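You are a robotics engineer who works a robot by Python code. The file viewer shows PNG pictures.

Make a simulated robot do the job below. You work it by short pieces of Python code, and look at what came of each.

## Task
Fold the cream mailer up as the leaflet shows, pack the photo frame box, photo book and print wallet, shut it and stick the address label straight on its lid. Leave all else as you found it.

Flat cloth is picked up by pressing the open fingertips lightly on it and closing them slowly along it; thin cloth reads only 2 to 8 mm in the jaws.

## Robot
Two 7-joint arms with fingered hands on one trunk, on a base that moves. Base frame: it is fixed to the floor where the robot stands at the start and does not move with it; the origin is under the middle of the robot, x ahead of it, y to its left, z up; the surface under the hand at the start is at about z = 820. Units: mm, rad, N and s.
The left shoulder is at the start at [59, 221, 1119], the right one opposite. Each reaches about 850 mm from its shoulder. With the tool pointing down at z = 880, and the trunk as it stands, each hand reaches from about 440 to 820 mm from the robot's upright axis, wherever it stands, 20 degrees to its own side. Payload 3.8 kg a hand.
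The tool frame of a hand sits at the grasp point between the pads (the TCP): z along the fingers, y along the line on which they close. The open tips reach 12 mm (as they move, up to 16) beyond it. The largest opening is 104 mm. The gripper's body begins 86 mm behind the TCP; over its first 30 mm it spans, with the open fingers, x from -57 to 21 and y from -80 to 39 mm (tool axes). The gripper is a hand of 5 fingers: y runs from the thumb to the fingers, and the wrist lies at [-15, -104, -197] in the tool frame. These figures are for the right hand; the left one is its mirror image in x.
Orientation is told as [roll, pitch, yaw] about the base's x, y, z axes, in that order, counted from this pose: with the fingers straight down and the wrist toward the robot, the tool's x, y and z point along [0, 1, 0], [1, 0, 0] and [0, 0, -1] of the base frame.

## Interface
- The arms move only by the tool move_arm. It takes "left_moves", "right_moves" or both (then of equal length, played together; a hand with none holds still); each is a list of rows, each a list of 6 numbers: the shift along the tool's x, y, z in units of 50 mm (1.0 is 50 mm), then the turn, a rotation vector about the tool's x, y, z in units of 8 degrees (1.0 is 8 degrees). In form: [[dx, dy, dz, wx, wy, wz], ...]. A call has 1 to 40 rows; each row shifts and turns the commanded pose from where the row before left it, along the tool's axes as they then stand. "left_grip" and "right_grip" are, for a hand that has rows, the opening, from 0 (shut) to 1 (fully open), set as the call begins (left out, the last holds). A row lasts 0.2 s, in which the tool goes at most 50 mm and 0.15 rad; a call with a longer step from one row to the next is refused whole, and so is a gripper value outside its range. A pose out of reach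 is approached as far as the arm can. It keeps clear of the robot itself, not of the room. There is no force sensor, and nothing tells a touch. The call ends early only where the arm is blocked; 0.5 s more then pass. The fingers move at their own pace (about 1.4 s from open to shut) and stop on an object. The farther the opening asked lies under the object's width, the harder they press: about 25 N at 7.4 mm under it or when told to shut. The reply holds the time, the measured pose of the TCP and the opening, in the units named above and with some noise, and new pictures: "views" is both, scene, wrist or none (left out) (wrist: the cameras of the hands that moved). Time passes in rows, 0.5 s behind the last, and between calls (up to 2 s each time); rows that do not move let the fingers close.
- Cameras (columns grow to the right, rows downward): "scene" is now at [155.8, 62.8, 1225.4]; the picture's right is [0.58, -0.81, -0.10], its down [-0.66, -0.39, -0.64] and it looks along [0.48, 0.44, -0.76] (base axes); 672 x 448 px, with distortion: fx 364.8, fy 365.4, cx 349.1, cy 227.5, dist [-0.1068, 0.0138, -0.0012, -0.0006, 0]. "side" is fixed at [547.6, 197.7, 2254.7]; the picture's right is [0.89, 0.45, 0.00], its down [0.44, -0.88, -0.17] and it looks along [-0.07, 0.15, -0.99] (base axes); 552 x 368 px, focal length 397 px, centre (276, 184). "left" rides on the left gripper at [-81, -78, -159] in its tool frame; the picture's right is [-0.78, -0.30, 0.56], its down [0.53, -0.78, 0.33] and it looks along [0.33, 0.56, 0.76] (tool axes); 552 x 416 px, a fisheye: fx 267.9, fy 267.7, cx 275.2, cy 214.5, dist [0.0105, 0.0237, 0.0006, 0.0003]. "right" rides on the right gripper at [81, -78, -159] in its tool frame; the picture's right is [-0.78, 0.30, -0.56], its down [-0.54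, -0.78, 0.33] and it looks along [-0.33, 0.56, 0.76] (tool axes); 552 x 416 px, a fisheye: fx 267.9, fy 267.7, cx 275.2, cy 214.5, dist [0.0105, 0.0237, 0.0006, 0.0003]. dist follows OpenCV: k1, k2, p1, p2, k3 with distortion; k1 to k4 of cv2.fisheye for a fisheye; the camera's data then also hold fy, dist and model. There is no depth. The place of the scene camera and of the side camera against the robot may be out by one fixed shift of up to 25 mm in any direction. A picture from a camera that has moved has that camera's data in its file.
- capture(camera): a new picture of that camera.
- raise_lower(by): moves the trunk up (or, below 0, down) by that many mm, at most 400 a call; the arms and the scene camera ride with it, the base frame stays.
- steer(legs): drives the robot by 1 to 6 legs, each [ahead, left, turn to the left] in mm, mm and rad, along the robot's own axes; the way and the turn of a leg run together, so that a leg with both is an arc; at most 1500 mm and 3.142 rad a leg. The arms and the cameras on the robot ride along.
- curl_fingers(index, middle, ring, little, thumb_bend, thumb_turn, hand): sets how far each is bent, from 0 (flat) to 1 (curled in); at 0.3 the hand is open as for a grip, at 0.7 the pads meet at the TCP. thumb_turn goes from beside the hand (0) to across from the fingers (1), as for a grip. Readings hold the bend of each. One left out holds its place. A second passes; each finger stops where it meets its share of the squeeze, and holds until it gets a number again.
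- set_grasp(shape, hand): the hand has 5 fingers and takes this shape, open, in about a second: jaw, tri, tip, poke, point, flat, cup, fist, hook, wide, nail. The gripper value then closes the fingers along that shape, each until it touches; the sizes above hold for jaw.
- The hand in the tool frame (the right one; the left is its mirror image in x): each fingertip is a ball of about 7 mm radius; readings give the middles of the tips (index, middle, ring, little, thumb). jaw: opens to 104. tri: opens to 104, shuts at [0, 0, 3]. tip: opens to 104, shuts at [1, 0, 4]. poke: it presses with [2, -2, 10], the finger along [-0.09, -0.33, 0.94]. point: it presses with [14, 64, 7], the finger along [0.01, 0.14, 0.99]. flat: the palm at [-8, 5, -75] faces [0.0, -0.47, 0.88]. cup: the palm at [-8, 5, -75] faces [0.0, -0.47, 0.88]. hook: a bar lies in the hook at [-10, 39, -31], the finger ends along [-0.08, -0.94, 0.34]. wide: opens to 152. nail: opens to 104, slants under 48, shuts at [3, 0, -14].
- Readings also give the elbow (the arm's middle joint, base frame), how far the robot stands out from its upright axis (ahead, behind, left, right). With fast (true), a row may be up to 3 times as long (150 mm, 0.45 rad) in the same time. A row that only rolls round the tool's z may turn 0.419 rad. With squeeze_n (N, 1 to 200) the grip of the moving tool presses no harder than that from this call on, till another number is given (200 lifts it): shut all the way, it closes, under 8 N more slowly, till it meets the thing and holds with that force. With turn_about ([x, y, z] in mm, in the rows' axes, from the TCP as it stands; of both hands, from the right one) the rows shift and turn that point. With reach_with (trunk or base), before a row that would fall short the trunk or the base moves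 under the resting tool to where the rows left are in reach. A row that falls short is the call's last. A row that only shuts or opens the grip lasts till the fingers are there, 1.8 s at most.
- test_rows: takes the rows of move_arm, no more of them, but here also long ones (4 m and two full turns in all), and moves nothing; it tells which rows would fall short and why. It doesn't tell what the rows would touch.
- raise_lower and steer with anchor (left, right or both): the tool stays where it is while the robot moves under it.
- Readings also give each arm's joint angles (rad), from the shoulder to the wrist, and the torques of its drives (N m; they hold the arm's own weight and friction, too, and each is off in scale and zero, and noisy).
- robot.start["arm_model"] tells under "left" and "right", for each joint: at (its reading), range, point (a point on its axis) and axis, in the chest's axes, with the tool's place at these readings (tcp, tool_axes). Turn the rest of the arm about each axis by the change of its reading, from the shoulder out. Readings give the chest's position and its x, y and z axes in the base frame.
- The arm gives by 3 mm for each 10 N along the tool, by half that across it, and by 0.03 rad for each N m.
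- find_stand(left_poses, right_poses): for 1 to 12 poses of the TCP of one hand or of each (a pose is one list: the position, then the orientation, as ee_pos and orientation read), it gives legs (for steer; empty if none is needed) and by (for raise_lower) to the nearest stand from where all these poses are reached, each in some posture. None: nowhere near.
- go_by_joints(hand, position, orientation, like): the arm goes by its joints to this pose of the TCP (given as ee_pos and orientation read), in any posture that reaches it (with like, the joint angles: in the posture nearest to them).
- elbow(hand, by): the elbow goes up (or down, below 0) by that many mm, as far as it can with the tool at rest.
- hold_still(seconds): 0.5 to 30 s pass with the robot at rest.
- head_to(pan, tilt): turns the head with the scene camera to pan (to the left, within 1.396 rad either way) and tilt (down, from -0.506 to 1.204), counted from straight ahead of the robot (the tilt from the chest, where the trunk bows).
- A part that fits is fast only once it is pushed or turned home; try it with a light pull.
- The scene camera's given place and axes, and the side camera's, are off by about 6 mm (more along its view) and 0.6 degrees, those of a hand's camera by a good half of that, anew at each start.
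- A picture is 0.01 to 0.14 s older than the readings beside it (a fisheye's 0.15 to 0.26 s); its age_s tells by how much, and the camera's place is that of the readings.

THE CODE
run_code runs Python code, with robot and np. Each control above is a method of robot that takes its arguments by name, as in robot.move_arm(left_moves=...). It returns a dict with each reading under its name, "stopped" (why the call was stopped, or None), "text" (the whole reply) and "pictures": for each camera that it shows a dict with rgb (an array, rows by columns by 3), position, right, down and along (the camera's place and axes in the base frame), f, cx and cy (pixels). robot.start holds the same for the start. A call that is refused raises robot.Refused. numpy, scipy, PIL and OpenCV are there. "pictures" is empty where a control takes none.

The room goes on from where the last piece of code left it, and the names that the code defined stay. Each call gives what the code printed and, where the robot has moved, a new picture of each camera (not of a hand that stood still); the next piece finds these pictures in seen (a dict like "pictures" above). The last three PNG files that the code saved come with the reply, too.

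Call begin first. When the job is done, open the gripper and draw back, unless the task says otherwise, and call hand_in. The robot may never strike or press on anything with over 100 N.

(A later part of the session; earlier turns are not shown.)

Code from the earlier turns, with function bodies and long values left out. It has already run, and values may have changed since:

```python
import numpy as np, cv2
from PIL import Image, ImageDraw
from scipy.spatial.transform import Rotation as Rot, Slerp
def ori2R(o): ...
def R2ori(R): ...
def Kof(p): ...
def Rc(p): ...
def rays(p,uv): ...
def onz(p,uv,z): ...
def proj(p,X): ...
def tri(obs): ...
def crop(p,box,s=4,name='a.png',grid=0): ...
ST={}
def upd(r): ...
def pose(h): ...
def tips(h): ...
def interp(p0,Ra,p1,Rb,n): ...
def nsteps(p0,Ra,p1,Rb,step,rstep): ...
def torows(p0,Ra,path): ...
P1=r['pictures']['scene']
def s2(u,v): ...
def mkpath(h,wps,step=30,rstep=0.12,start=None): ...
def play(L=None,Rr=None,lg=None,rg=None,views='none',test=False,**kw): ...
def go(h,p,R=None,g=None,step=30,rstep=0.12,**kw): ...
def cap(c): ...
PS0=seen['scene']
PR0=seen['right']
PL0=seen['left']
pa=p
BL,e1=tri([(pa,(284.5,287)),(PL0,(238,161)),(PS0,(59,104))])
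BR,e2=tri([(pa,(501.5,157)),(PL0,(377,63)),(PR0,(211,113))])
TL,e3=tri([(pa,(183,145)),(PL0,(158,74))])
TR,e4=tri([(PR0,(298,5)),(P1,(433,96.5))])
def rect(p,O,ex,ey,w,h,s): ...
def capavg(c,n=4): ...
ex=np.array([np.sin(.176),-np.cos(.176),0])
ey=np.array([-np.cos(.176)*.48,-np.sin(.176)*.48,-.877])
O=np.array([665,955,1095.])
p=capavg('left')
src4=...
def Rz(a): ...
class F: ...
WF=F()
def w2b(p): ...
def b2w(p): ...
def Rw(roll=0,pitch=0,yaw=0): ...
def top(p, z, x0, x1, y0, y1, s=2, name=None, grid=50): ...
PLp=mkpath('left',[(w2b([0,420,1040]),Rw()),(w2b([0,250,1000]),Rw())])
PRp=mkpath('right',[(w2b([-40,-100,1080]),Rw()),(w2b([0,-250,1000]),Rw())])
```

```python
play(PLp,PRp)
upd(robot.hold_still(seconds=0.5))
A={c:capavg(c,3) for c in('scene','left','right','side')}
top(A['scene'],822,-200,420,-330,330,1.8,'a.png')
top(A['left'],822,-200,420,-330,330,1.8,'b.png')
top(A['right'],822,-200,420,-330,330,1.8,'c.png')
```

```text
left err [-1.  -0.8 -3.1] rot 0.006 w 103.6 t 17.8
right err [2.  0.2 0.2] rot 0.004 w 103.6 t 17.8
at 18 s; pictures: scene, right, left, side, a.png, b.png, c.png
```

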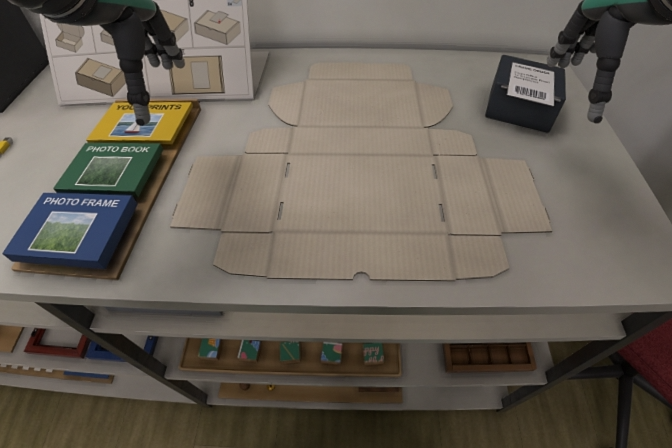

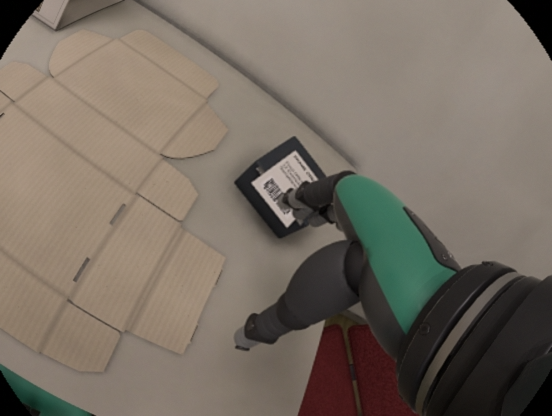

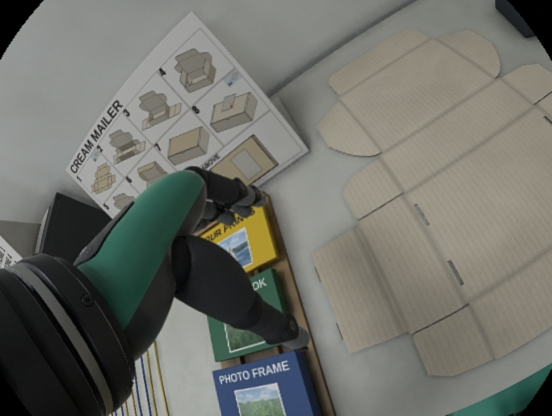

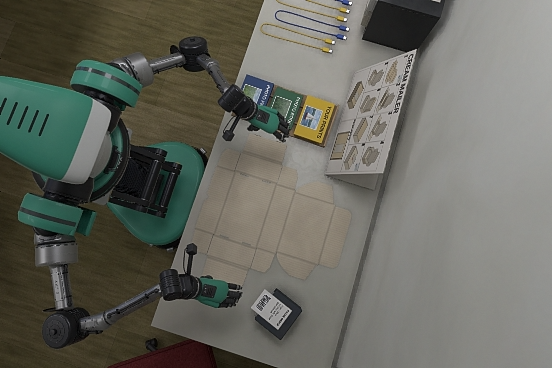

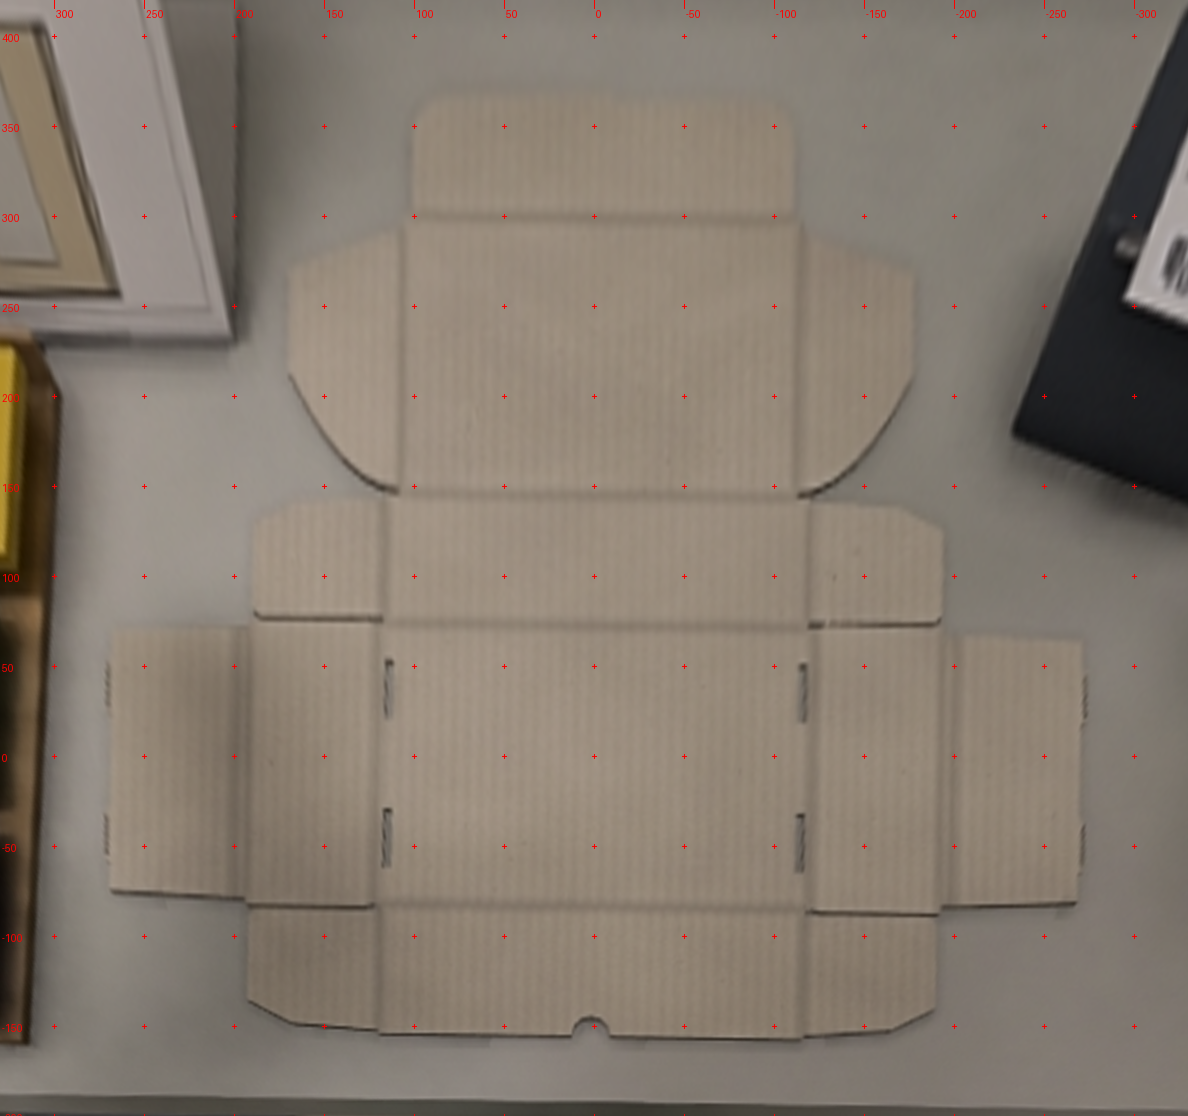

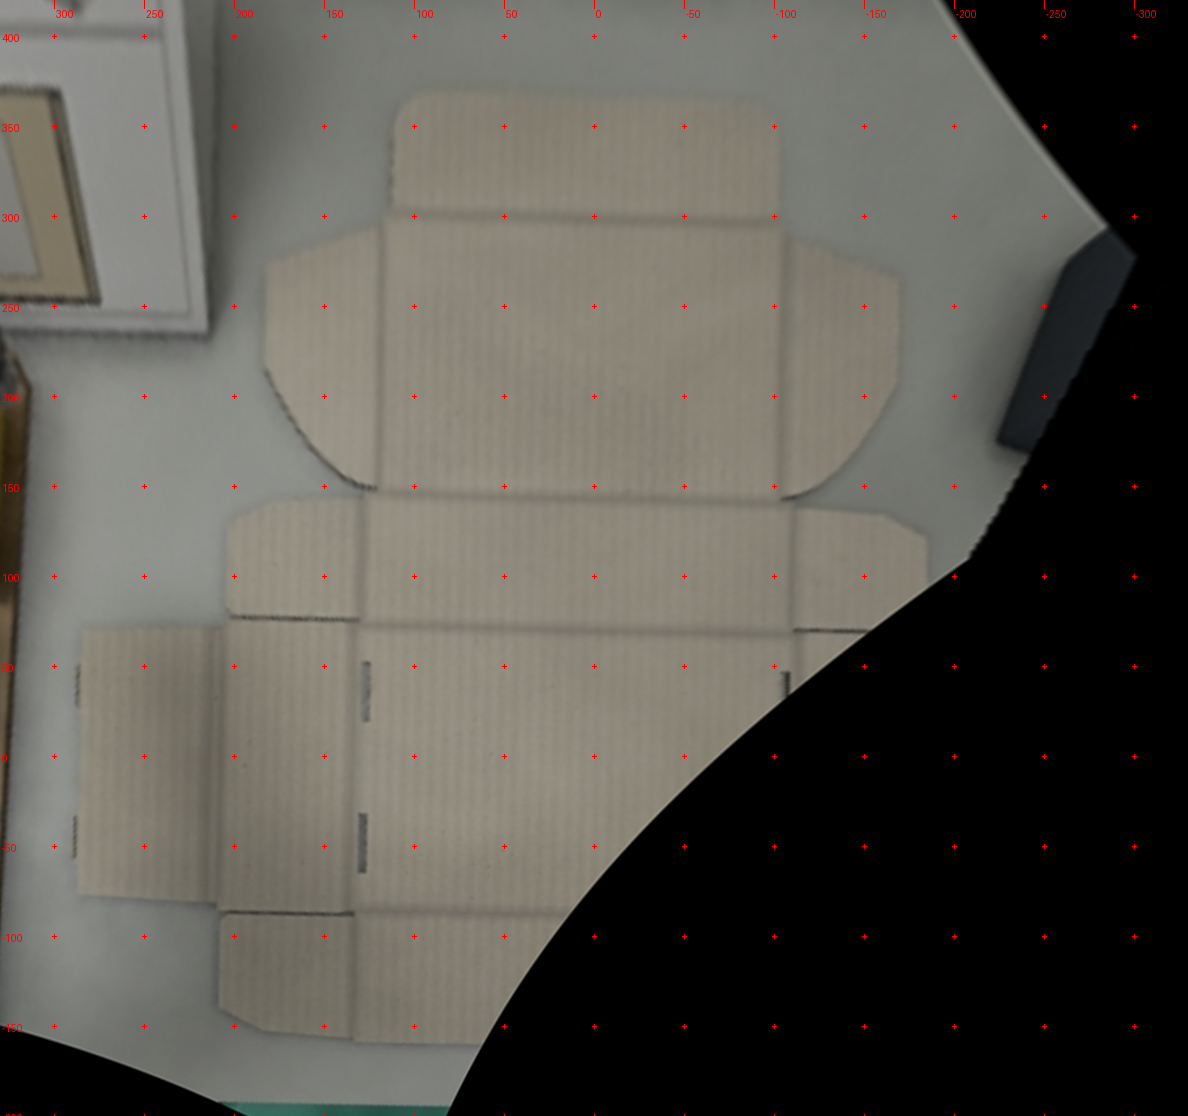

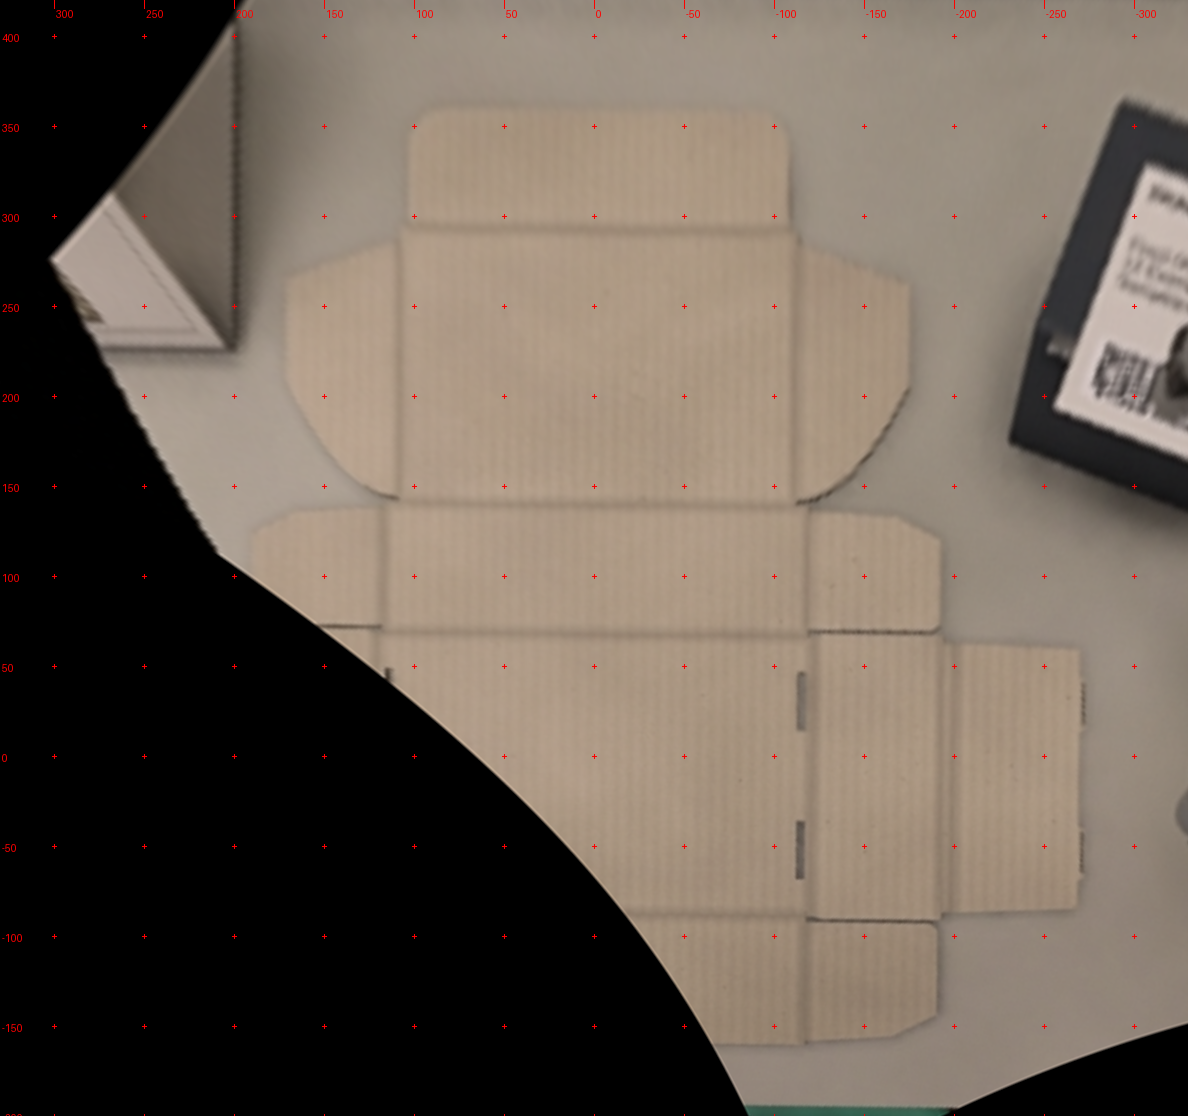

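```python
def snap(cs=('left','right'),n=2):
    upd(robot.hold_still(seconds=0.5))
    out={}
    for c in cs:
        q=capavg(c,n)
        if c in('left','right'): q['tool']=pose(c); q['tips']=np.array(ST[c+'_fingertips'])
        q['cam']=c; out[c]=q
    return out
CAL=[]
def addcal():
    s=snap(('left','right','scene')); CAL.append(s)
    for h in('left','right'):
        p,R=s[h]['tool']; print(h,R.T@(s[h]['position']-p),np.round(R.T@s[h]['along'],4)*1000,ST[h+'_joint angles'])
addcal()
views=[([0,170,920],(0,0,-20)),([60,150,960],(0,-20,-50)),([-60,130,900],(0,-25,10)),([120,130,930],(-15,0,-10)),([-40,140,960],(15,10,-30))]
for pw,o in views:
    Lp=mkpath('left',[(w2b(pw),Rw(*o))]); Rp=mkpath('right',[(w2b([pw[0],-pw[1],pw[2]]),Rw(-o[0],o[1],-o[2]))])
    t=robot.test_rows(left_moves=torows(*pose('left'),Lp))['text']; print(t[:200])
    t=robot.test_rows(right_moves=torows(*pose('right'),Rp))['text']; print(t[:200])
```

```text
left [ -81.3  -78.6 -157.3] [334.  556.  761.1] [1.072, 0.824, -0.513, 1.967, 0.846, -1.705, 0.642]
right [  81.2  -78.8 -158.2] [-336.6  554.1  761.4] [1.672, 1.189, -1.26, 1.946, 1.194, -1.333, 0.763]
every row is in reach
left fingertips at the last pose, as now bent (base frame): [[421.0, 424.0, 917.0], [425.0, 440.0, 916.0], [429.0, 457.0, 920.0], [428.0, 472.0, 940.0], [307.0, 450.0, 919.0]]
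every row is in reach
right fingertips at the last pose, as now bent (base frame): [[470.0, 138.0, 918.0], [479.0, 124.0, 917.0], [487.0, 109.0, 921.0], [493.0, 95.0, 940.0], [371.0, 75.0, 919.0]]
every row is in reach
left fingertips at the last pose, as now bent (base frame): [[466.0, 390.0, 977.0], [478.0, 402.0, 977.0], [489.0, 415.0, 981.0], [491.0, 433.0, 998.0], [385.0, 465.0, 939.0]]
every row is in reach
right fingertips at the last pose, as now bent (base frame): [[501.0, 185.0, 978.0], [516.0, 178.0, 977.0], [530.0, 168.0, 981.0], [539.0, 153.0, 998.0], [450.0, 87.0, 939.0]]
every row is in reach
left fingertips at the last pose, as now bent (base frame): [[365.0, 403.0, 922.0], [361.0, 419.0, 922.0], [354.0, 435.0, 926.0], [339.0, 445.0, 942.0], [263.0, 372.0, 874.0]]
every row is in reach
right fingertips at the last pose, as now bent (base frame): [[410.0, 139.0, 923.0], [411.0, 122.0, 922.0], [410.0, 105.0, 926.0], [400.0, 90.0, 942.0], [304.0, 134.0, 874.0]]
every row is in reach
left fingertips at the last pose, as now bent (base frame): [[548.0, 414.0, 928.0], [549.0, 431.0, 923.0], [550.0, 448.0, 923.0], [547.0, 467.0, 937.0], [431.0, 421.0, 928.0]]
every row is in reach
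right fingertips at the last pose, as now bent (base frame): [[586.0, 190.0, 929.0], [592.0, 175.0, 924.0], [598.0, 158.0, 924.0], [603.0, 139.0, 938.0], [478.0, 144.0, 929.0]]
every row is in reach
left fingertips at the last pose, as now bent (base frame): [[382.0, 379.0, 946.0], [389.0, 394.0, 949.0], [397.0, 408.0, 957.0], [401.0, 416.0, 979.0], [276.0, 423.0, 969.0]]
every row is in reach
right fingertips at the last pose, as now bent (base frame): [[418.0, 167.0, 946.0], [430.0, 155.0, 949.0], [441.0, 144.0, 958.0], [448.0, 138.0, 980.0], [333.0, 89.0, 969.0]]
at 19 s; pictures: scene, side
```

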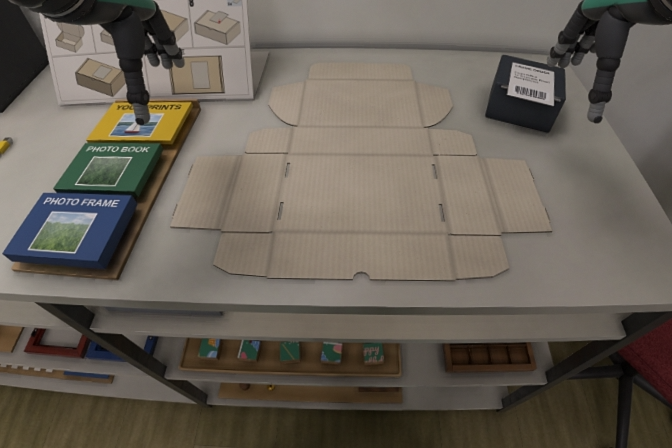

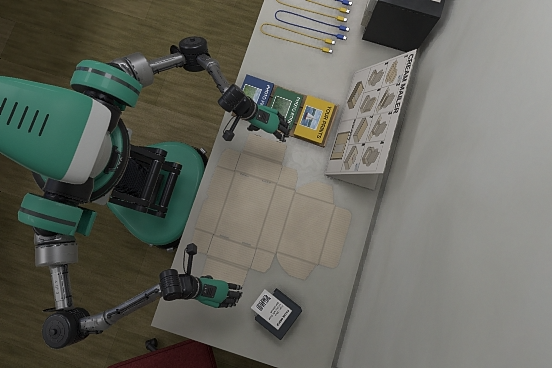

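```python
views=[([0,170,920],(0,0,-20)),([60,150,960],(0,-20,-50)),([-60,160,910],(0,-25,10)),([120,150,930],(-15,0,-10)),([-40,150,960],(15,10,-30)),([-30,200,890],(0,0,0))]
for pw,o in views:
    Lp=mkpath('left',[(w2b(pw),Rw(*o))]); Rp=mkpath('right',[(w2b([pw[0],-pw[1],pw[2]]),Rw(-o[0],o[1],-o[2]))])
    play(Lp,Rp); addcal()
W_=np.vstack([np.hstack([CAL[i][h]['rgb'] for i in(1,2,3)]) for h in('left','right')]+[np.hstack([CAL[i][h]['rgb'] for i in(4,5,6)]) for h in('left','right')])
Image.fromarray(W_).save('a.png')
```

```text
left err [-1.2 -0.6 -1.1] rot 0.008 w 103.6 t 20.7
right err [-4.4 -1.2  1. ] rot 0.005 w 103.6 t 20.7
left [ -81.5  -78.5 -158.1] [334.7 557.1 760. ] [0.963, 0.731, -0.63, 1.948, 0.846, -1.482, 0.421]
right [  80.   -77.  -157.3] [-337.2  555.3  760.2] [1.52, 1.087, -1.318, 1.97, 1.15, -1.108, 0.593]
left err [0.2 0.8 1. ] rot 0.008 w 103.6 t 23.6
right err [ 1.   0.7 -2.1] rot 0.003 w 103.6 t 23.6
left [ -82.1  -77.5 -158. ] [332.2 555.9 761.9] [0.951, 0.681, -0.485, 1.684, 1.302, -1.115, -0.358]
right [  79.6  -77.7 -158.7] [-333.4  555.5  761.8] [1.422, 1.035, -1.19, 1.655, 1.782, -0.744, -0.435]
left err [ 0.2 -1.6  1.8] rot 0.008 w 103.6 t 26.3
right err [ 0.1 -1.4  1.7] rot 0.009 w 103.6 t 26.3
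left [ -80.8  -78.3 -159.3] [331.9 555.1 762.7] [0.499, 0.62, -0.646, 2.407, -0.162, -1.59, 0.951]
right [  81.4  -76.4 -158.3] [-334.6  556.1  760.8] [1.185, 1.107, -1.297, 2.443, 0.157, -1.501, 1.487]
left err [-1.7  2.8 -0.3] rot 0.007 w 103.7 t 29.2
right err [-0.2  0.8  0.5] rot 0.008 w 103.6 t 29.2
left [ -83.2  -78.1 -156.7] [336.3 554.5 761.2] [1.096, 0.356, -0.449, 1.367, 0.74, -1.412, 0.309]
right [  81.1  -78.  -157.5] [-332.   557.2  761.1] [1.449, 0.73, -1.124, 1.361, 1.262, -1.075, 0.483]
left err [ 0.5 -0.2  3.4] rot 0.009 w 103.7 t 32.2
right err [ 1.2 -1.4  0.5] rot 0.005 w 103.6 t 32.2
left [ -84.3  -77.6 -157.4] [334.1 555.2 761.7] [1.101, 0.548, -0.672, 1.995, 0.759, -1.869, 0.234]
right [  83.   -77.7 -157.2] [-335.7  555.6  760.7] [1.611, 0.941, -1.274, 2.03, 1.148, -1.47, 0.422]
left err [ 2.8 -0.5  0. ] rot 0.004 w 103.7 t 34.9
right err [-1.3  1.5  0.1] rot 0.006 w 103.6 t 34.9
left [ -81.8  -79.7 -158.2] [334.5 554.6 761.9] [0.724, 0.689, -0.496, 2.103, 0.536, -1.627, 0.691]
right [  80.4  -78.4 -157.1] [-335.   555.8  760.7] [1.375, 1.157, -1.267, 2.121, 0.887, -1.251, 1.018]
at 35 s; pictures: scene, right, left, side, a.png
```

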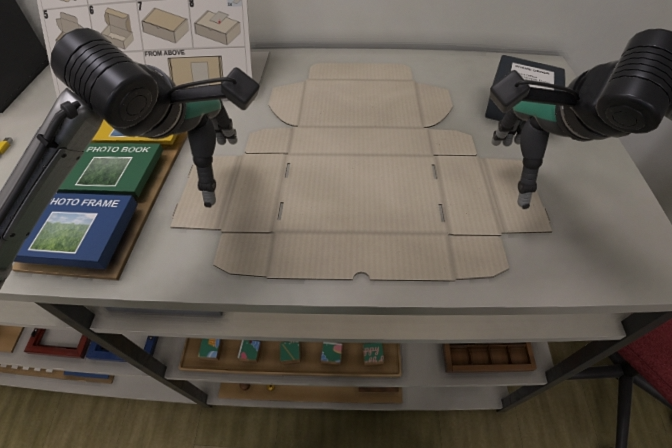

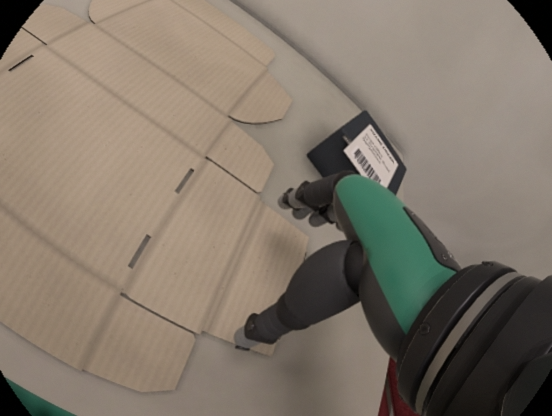

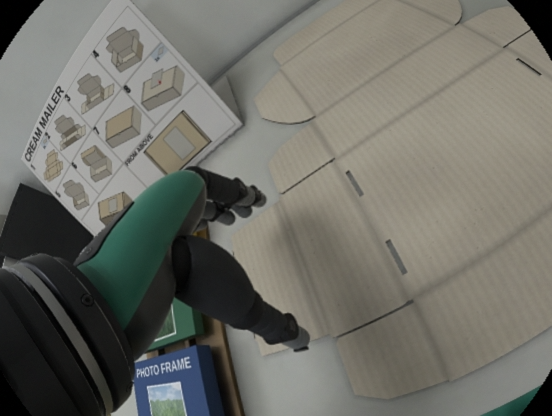

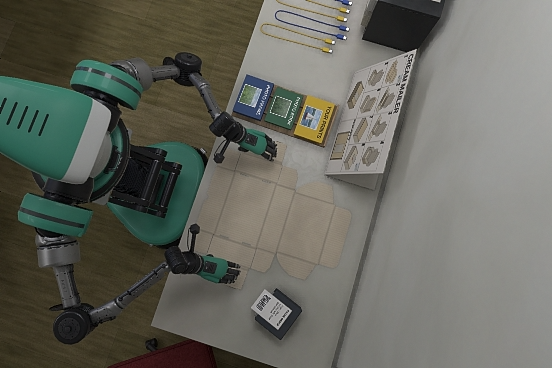

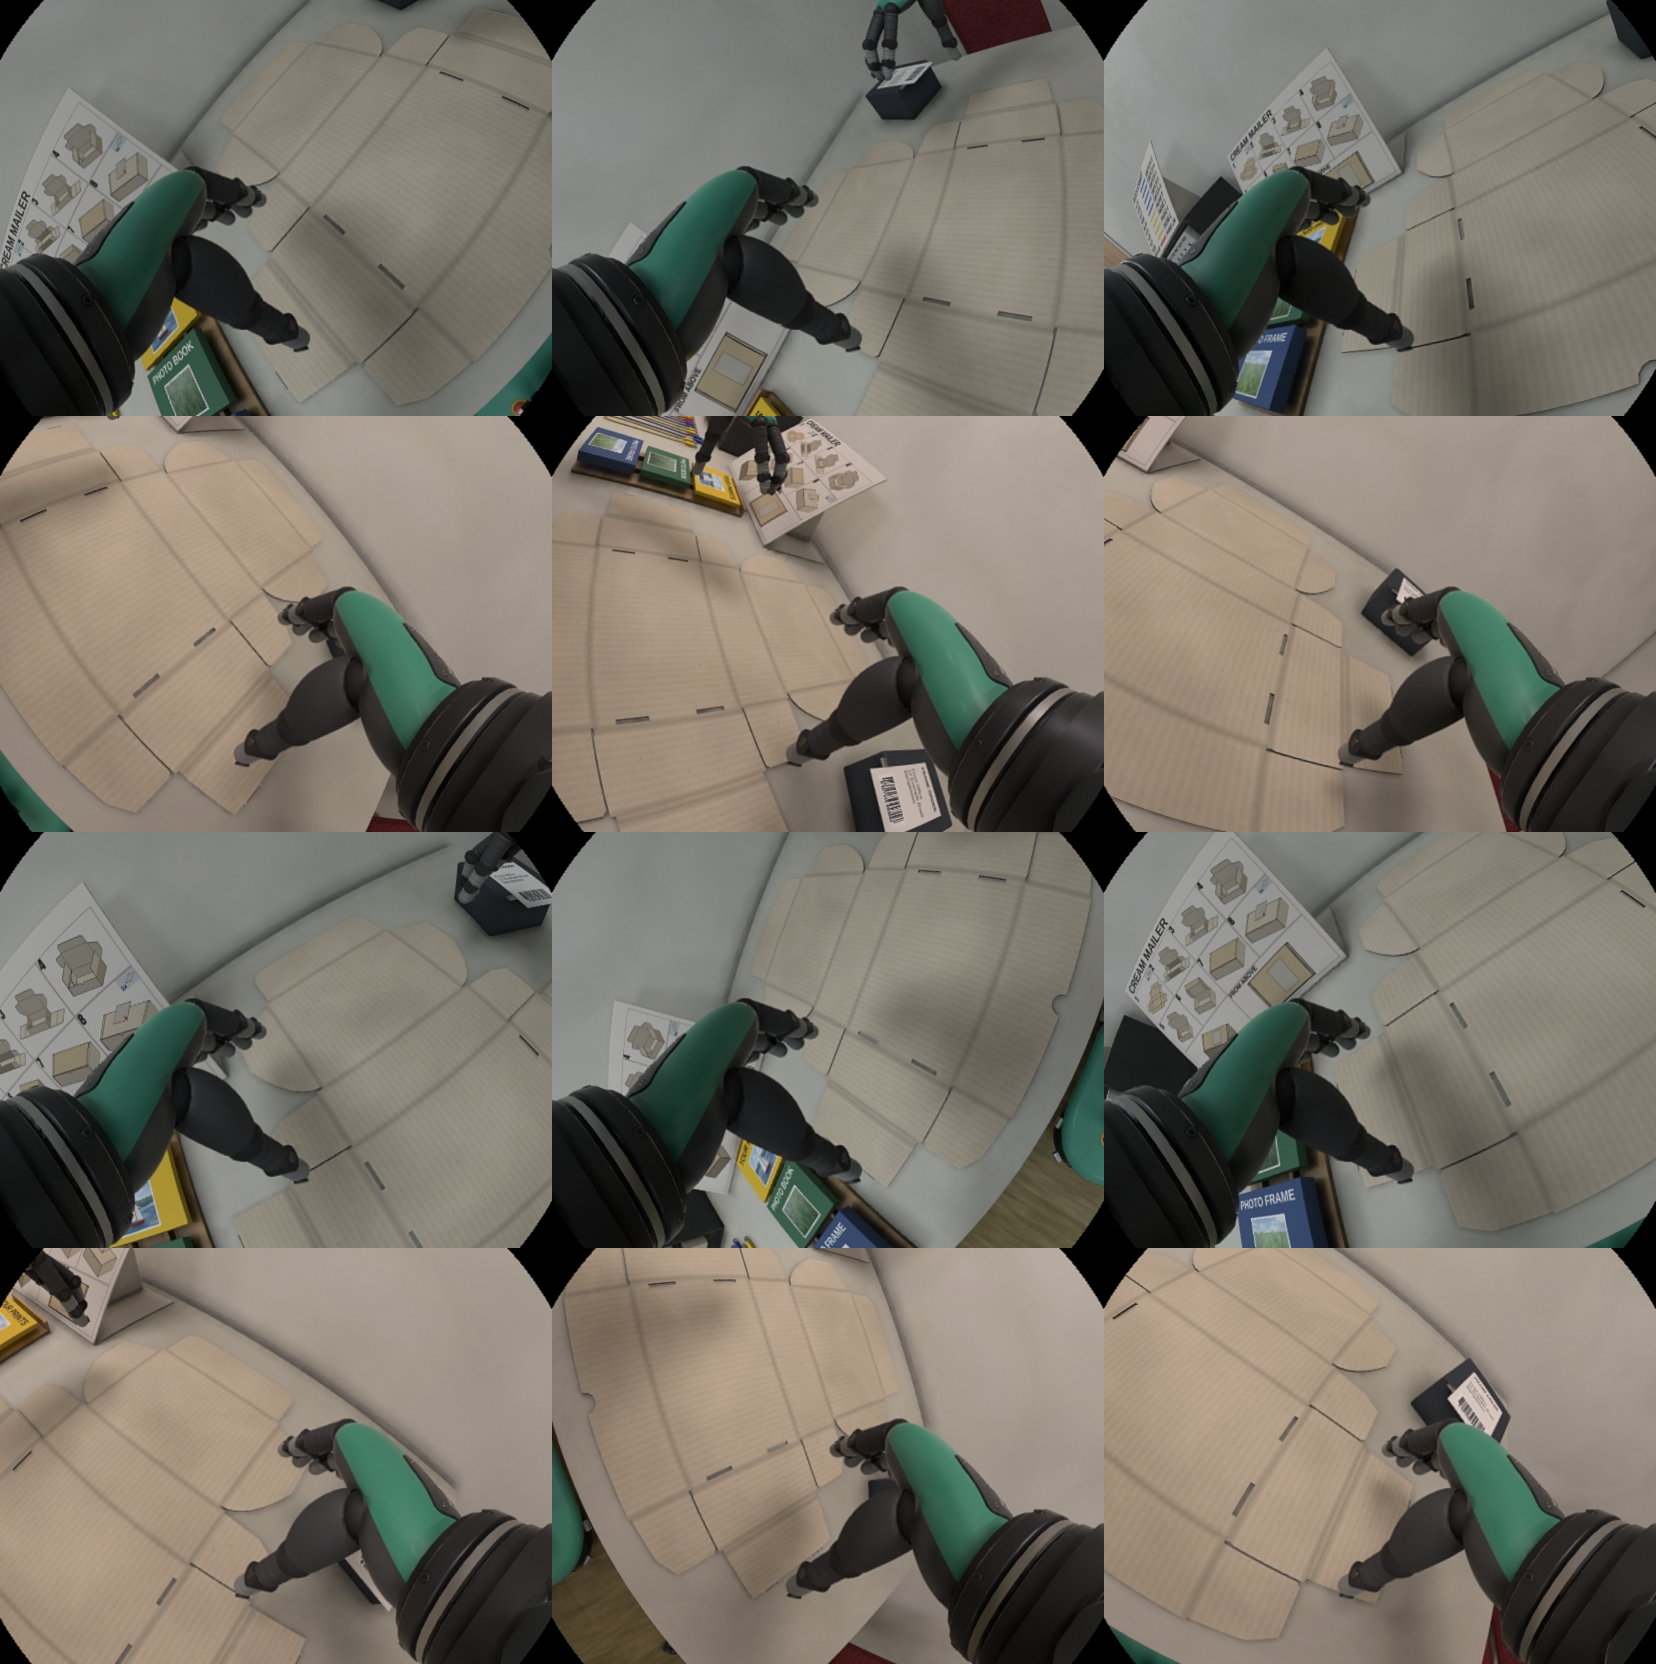

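```python
slots=np.array([[34,118],[-48,118],[32,-112],[-50,-112]])
tiles=[];OBS=[]
for h in('left','right','scene'):
    row=[]
    for i,s in enumerate(CAL):
        p=s[h]; col=[]
        for j,(x,y) in enumerate(slots):
            y=y+(8 if h=='left' else -2)
            im=np.array(top(p,823,x-26,x+26,y-16,y+16,3,grid=0)).astype(float)
            uv=proj(p,w2b([x,y,823]))[0]
            med=np.median(im.reshape(-1,3),0)
            d=(med[0]-im[...,0])/med[0]
            d=d-cv2.GaussianBlur(d,(0,0),15)
            m=(d>max(0.07,0.4*d.max())).astype(np.uint8)
            m2=(d>0.07).astype(np.uint8)
            n,lab,stt,cen=cv2.connectedComponentsWithStats(m2)
            ok=False
            if n>1 and im.min()>15:
                k=lab.flat[d.argmax()]
                if k>0:
                    x0,y0,w,hh,a=stt[k]
                    if 80<hh<115 and w<26 and x0>0 and y0>0: ok=True; c=cen[k]
            im=im.astype(np.uint8).copy()
            if ok:
                X=w2b([x+26-(c[1]+.5)/3,y+16-(c[0]+.5)/3,823]); OBS.append((h,i,j,proj(p,X)[0]))
                cv2.circle(im,(int(c[0]),int(c[1])),3,(255,0,0),-1)
            col.append(im)
        row.append(np.vstack([np.hstack(col[:2]),np.hstack(col[2:])]))
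    tiles.append(np.hstack(row))
Image.fromarray(np.vstack(tiles)).save('a.png'); print(len(OBS))
```

```text
code12:13: RuntimeWarning: invalid value encountered in divide
  d=(med[0]-im[...,0])/med[0]
code12:13: RuntimeWarning: divide by zero encountered in divide
  d=(med[0]-im[...,0])/med[0]
65
at 35 s; pictures: a.png
```

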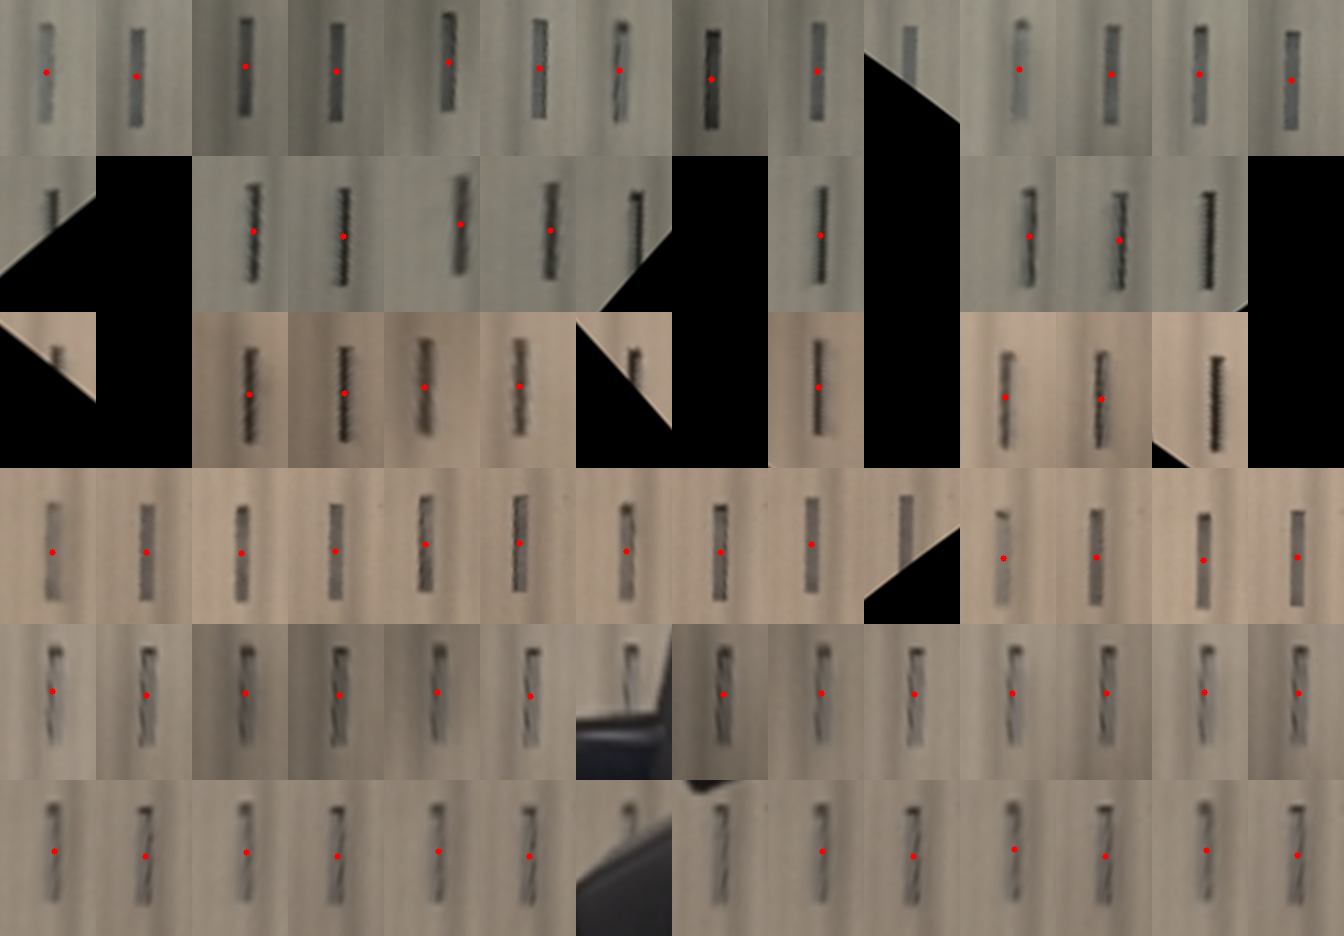

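```python
from scipy.optimize import least_squares
def corr(p,x):
    q=dict(p); R=Rc(p); R2=R@Rot.from_rotvec(x[3:6]).as_matrix()
    q['position']=np.array(p['position'])+R@x[:3]; q['right'],q['down'],q['along']=R2.T; return q
idx={'left':0,'right':6,'scene':12}
def slotpts(x):
    cx,cy,a,dx,dy,z=x[18:24]
    return w2b(np.array([[dx,dy,0],[-dx,dy,0],[dx,-dy,0],[-dx,-dy,0]])@Rz(a).T+[cx,cy,z])
def res(x):
    P=slotpts(x); r=[]
    for h,i,j,uv in OBS:
        r+=list((proj(corr(CAL[i][h],x[idx[h]:idx[h]+6]),P[j])[0]-uv)/0.4*(0.5 if h=='scene' else 1))
    r+=list(x[0:3]/3.5)+list(x[3:6]/.006)+list(x[6:9]/3.5)+list(x[9:12]/.006)+list(x[12:15]/12)+list(x[15:18]/.01)
    return np.array(r)
x0=np.r_[np.zeros(18),-7,3,0,41,115,823]
sol=least_squares(res,x0,loss='soft_l1'); x=sol.x
np.set_printoptions(precision=4); print(x.reshape(-1,6)); 
print(np.sqrt(np.diag(np.linalg.inv(sol.jac.T@sol.jac))).reshape(-1,6)); np.set_printoptions(precision=1)
rr=res(x)[:2*len(OBS)].reshape(-1,2)*.4
for o,e in zip(OBS,rr):
    if o[0]!='scene': print(o[:3],e,end='; ')
```

```text
[[  3.5882  -1.0211  -3.8789  -0.0076   0.0047  -0.0049]
 [  0.8492  -3.436   -8.1827  -0.0097  -0.0015   0.001 ]
 [ -5.1292   1.1131 -11.6021  -0.0081  -0.0009  -0.0006]
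 [-12.2159   4.9087  -0.0137  41.7079 116.6166 823.1477]]
[[0.9109 0.9422 0.8309 0.003  0.003  0.002 ]
 [0.948  1.1133 0.8709 0.0033 0.0031 0.0019]
 [3.7904 4.0557 1.7441 0.0074 0.0066 0.0026]
 [0.3058 0.3589 0.0021 0.1338 0.2753 0.5578]]
('left', 0, 0) [0.3 0.3]; ('left', 0, 1) [0.2 0. ]; ('left', 1, 0) [0.5 0.2]; ('left', 1, 1) [0.4 0.2]; ('left', 1, 2) [0.5 0.1]; ('left', 1, 3) [0.2 0.1]; ('left', 2, 0) [0.2 0.2]; ('left', 2, 1) [-0.   0.4]; ('left', 2, 2) [ 0.1 -0. ]; ('left', 2, 3) [0.2 0.2]; ('left', 3, 0) [ 0. -0.]; ('left', 3, 1) [ 0.  -0.4]; ('left', 4, 0) [-0.4 -0.5]; ('left', 4, 2) [-0.9 -0.6]; ('left', 5, 0) [-0.9 -0.1]; ('left', 5, 1) [-1.2  0.2]; ('left', 5, 2) [-1.3 -0. ]; ('left', 5, 3) [-1.3 -0.1]; ('left', 6, 0) [ 0.3 -0.1]; ('left', 6, 1) [-0.1 -0.4]; ('right', 0, 2) [0.4 0.2]; ('right', 0, 3) [0.5 0.2]; ('right', 1, 0) [-1.2 -0.6]; ('right', 1, 1) [-1.2 -0.5]; ('right', 1, 2) [-0.8 -0.5]; ('right', 1, 3) [-0.9 -0.4]; ('right', 2, 0) [-0.1 -0.2]; ('right', 2, 1) [-0.4 -0.1]; ('right', 2, 2) [-0.4 -0.5]; ('right', 2, 3) [-0.5 -0.6]; ('right', 3, 2) [-0.2  0.5]; ('right', 3, 3) [-0.1  0.6]; ('right', 4, 0) [0.7 0.5]; ('right', 4, 2) [0.6 0.1]; ('right', 5, 0) [0.2 0.6]; ('right', 5, 1) [0.4 0.6]; ('right', 5, 2) [1.  0.4]; ('right', 5, 3) [1.2 0.7]; ('right', 6, 2) [ 0.1 -0.2]; ('right', 6, 3) [ 0.2 -0.2];
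at 35 s; pictures: none, as the robot has not moved
```

```python
CC={h:x[idx[h]:idx[h]+6].copy() for h in idx}
def fix(p,c): 
    return corr(p,CC[c]) if c in CC else p
def cap(c): 
    q=fix(robot.capture(camera=c)['pictures'][c],c); q['cam']=c; return q
o=w2b([x[18],x[19],0]); WF.o=o; WF.a=WF.a+x[20]; print(WF.o,WF.a)
CALF=[{h:fix(s[h],h) for h in s} for s in CAL]
a=np.array(top(CALF[0]['scene'],823,-170,400,-300,300,2))
top(CALF[0]['scene'],823,-170,400,-300,300,2,'a.png')
ims=[np.array(top(CALF[i][h],823,-170,170,-300,0,2.5)) for i,h in((0,'right'),(2,'left'))]
Image.fromarray(np.hstack(ims)).save('b.png')
ims=[np.array(top(CALF[i][h],823,60,400,-200,200,2)) for i,h in((4,'right'),(4,'left'))]
Image.fromarray(np.hstack(ims)).save('c.png')
```

```text
[382.1 274.7   0. ] 0.16233536661769715
at 35 s; pictures: a.png, b.png, c.png
```

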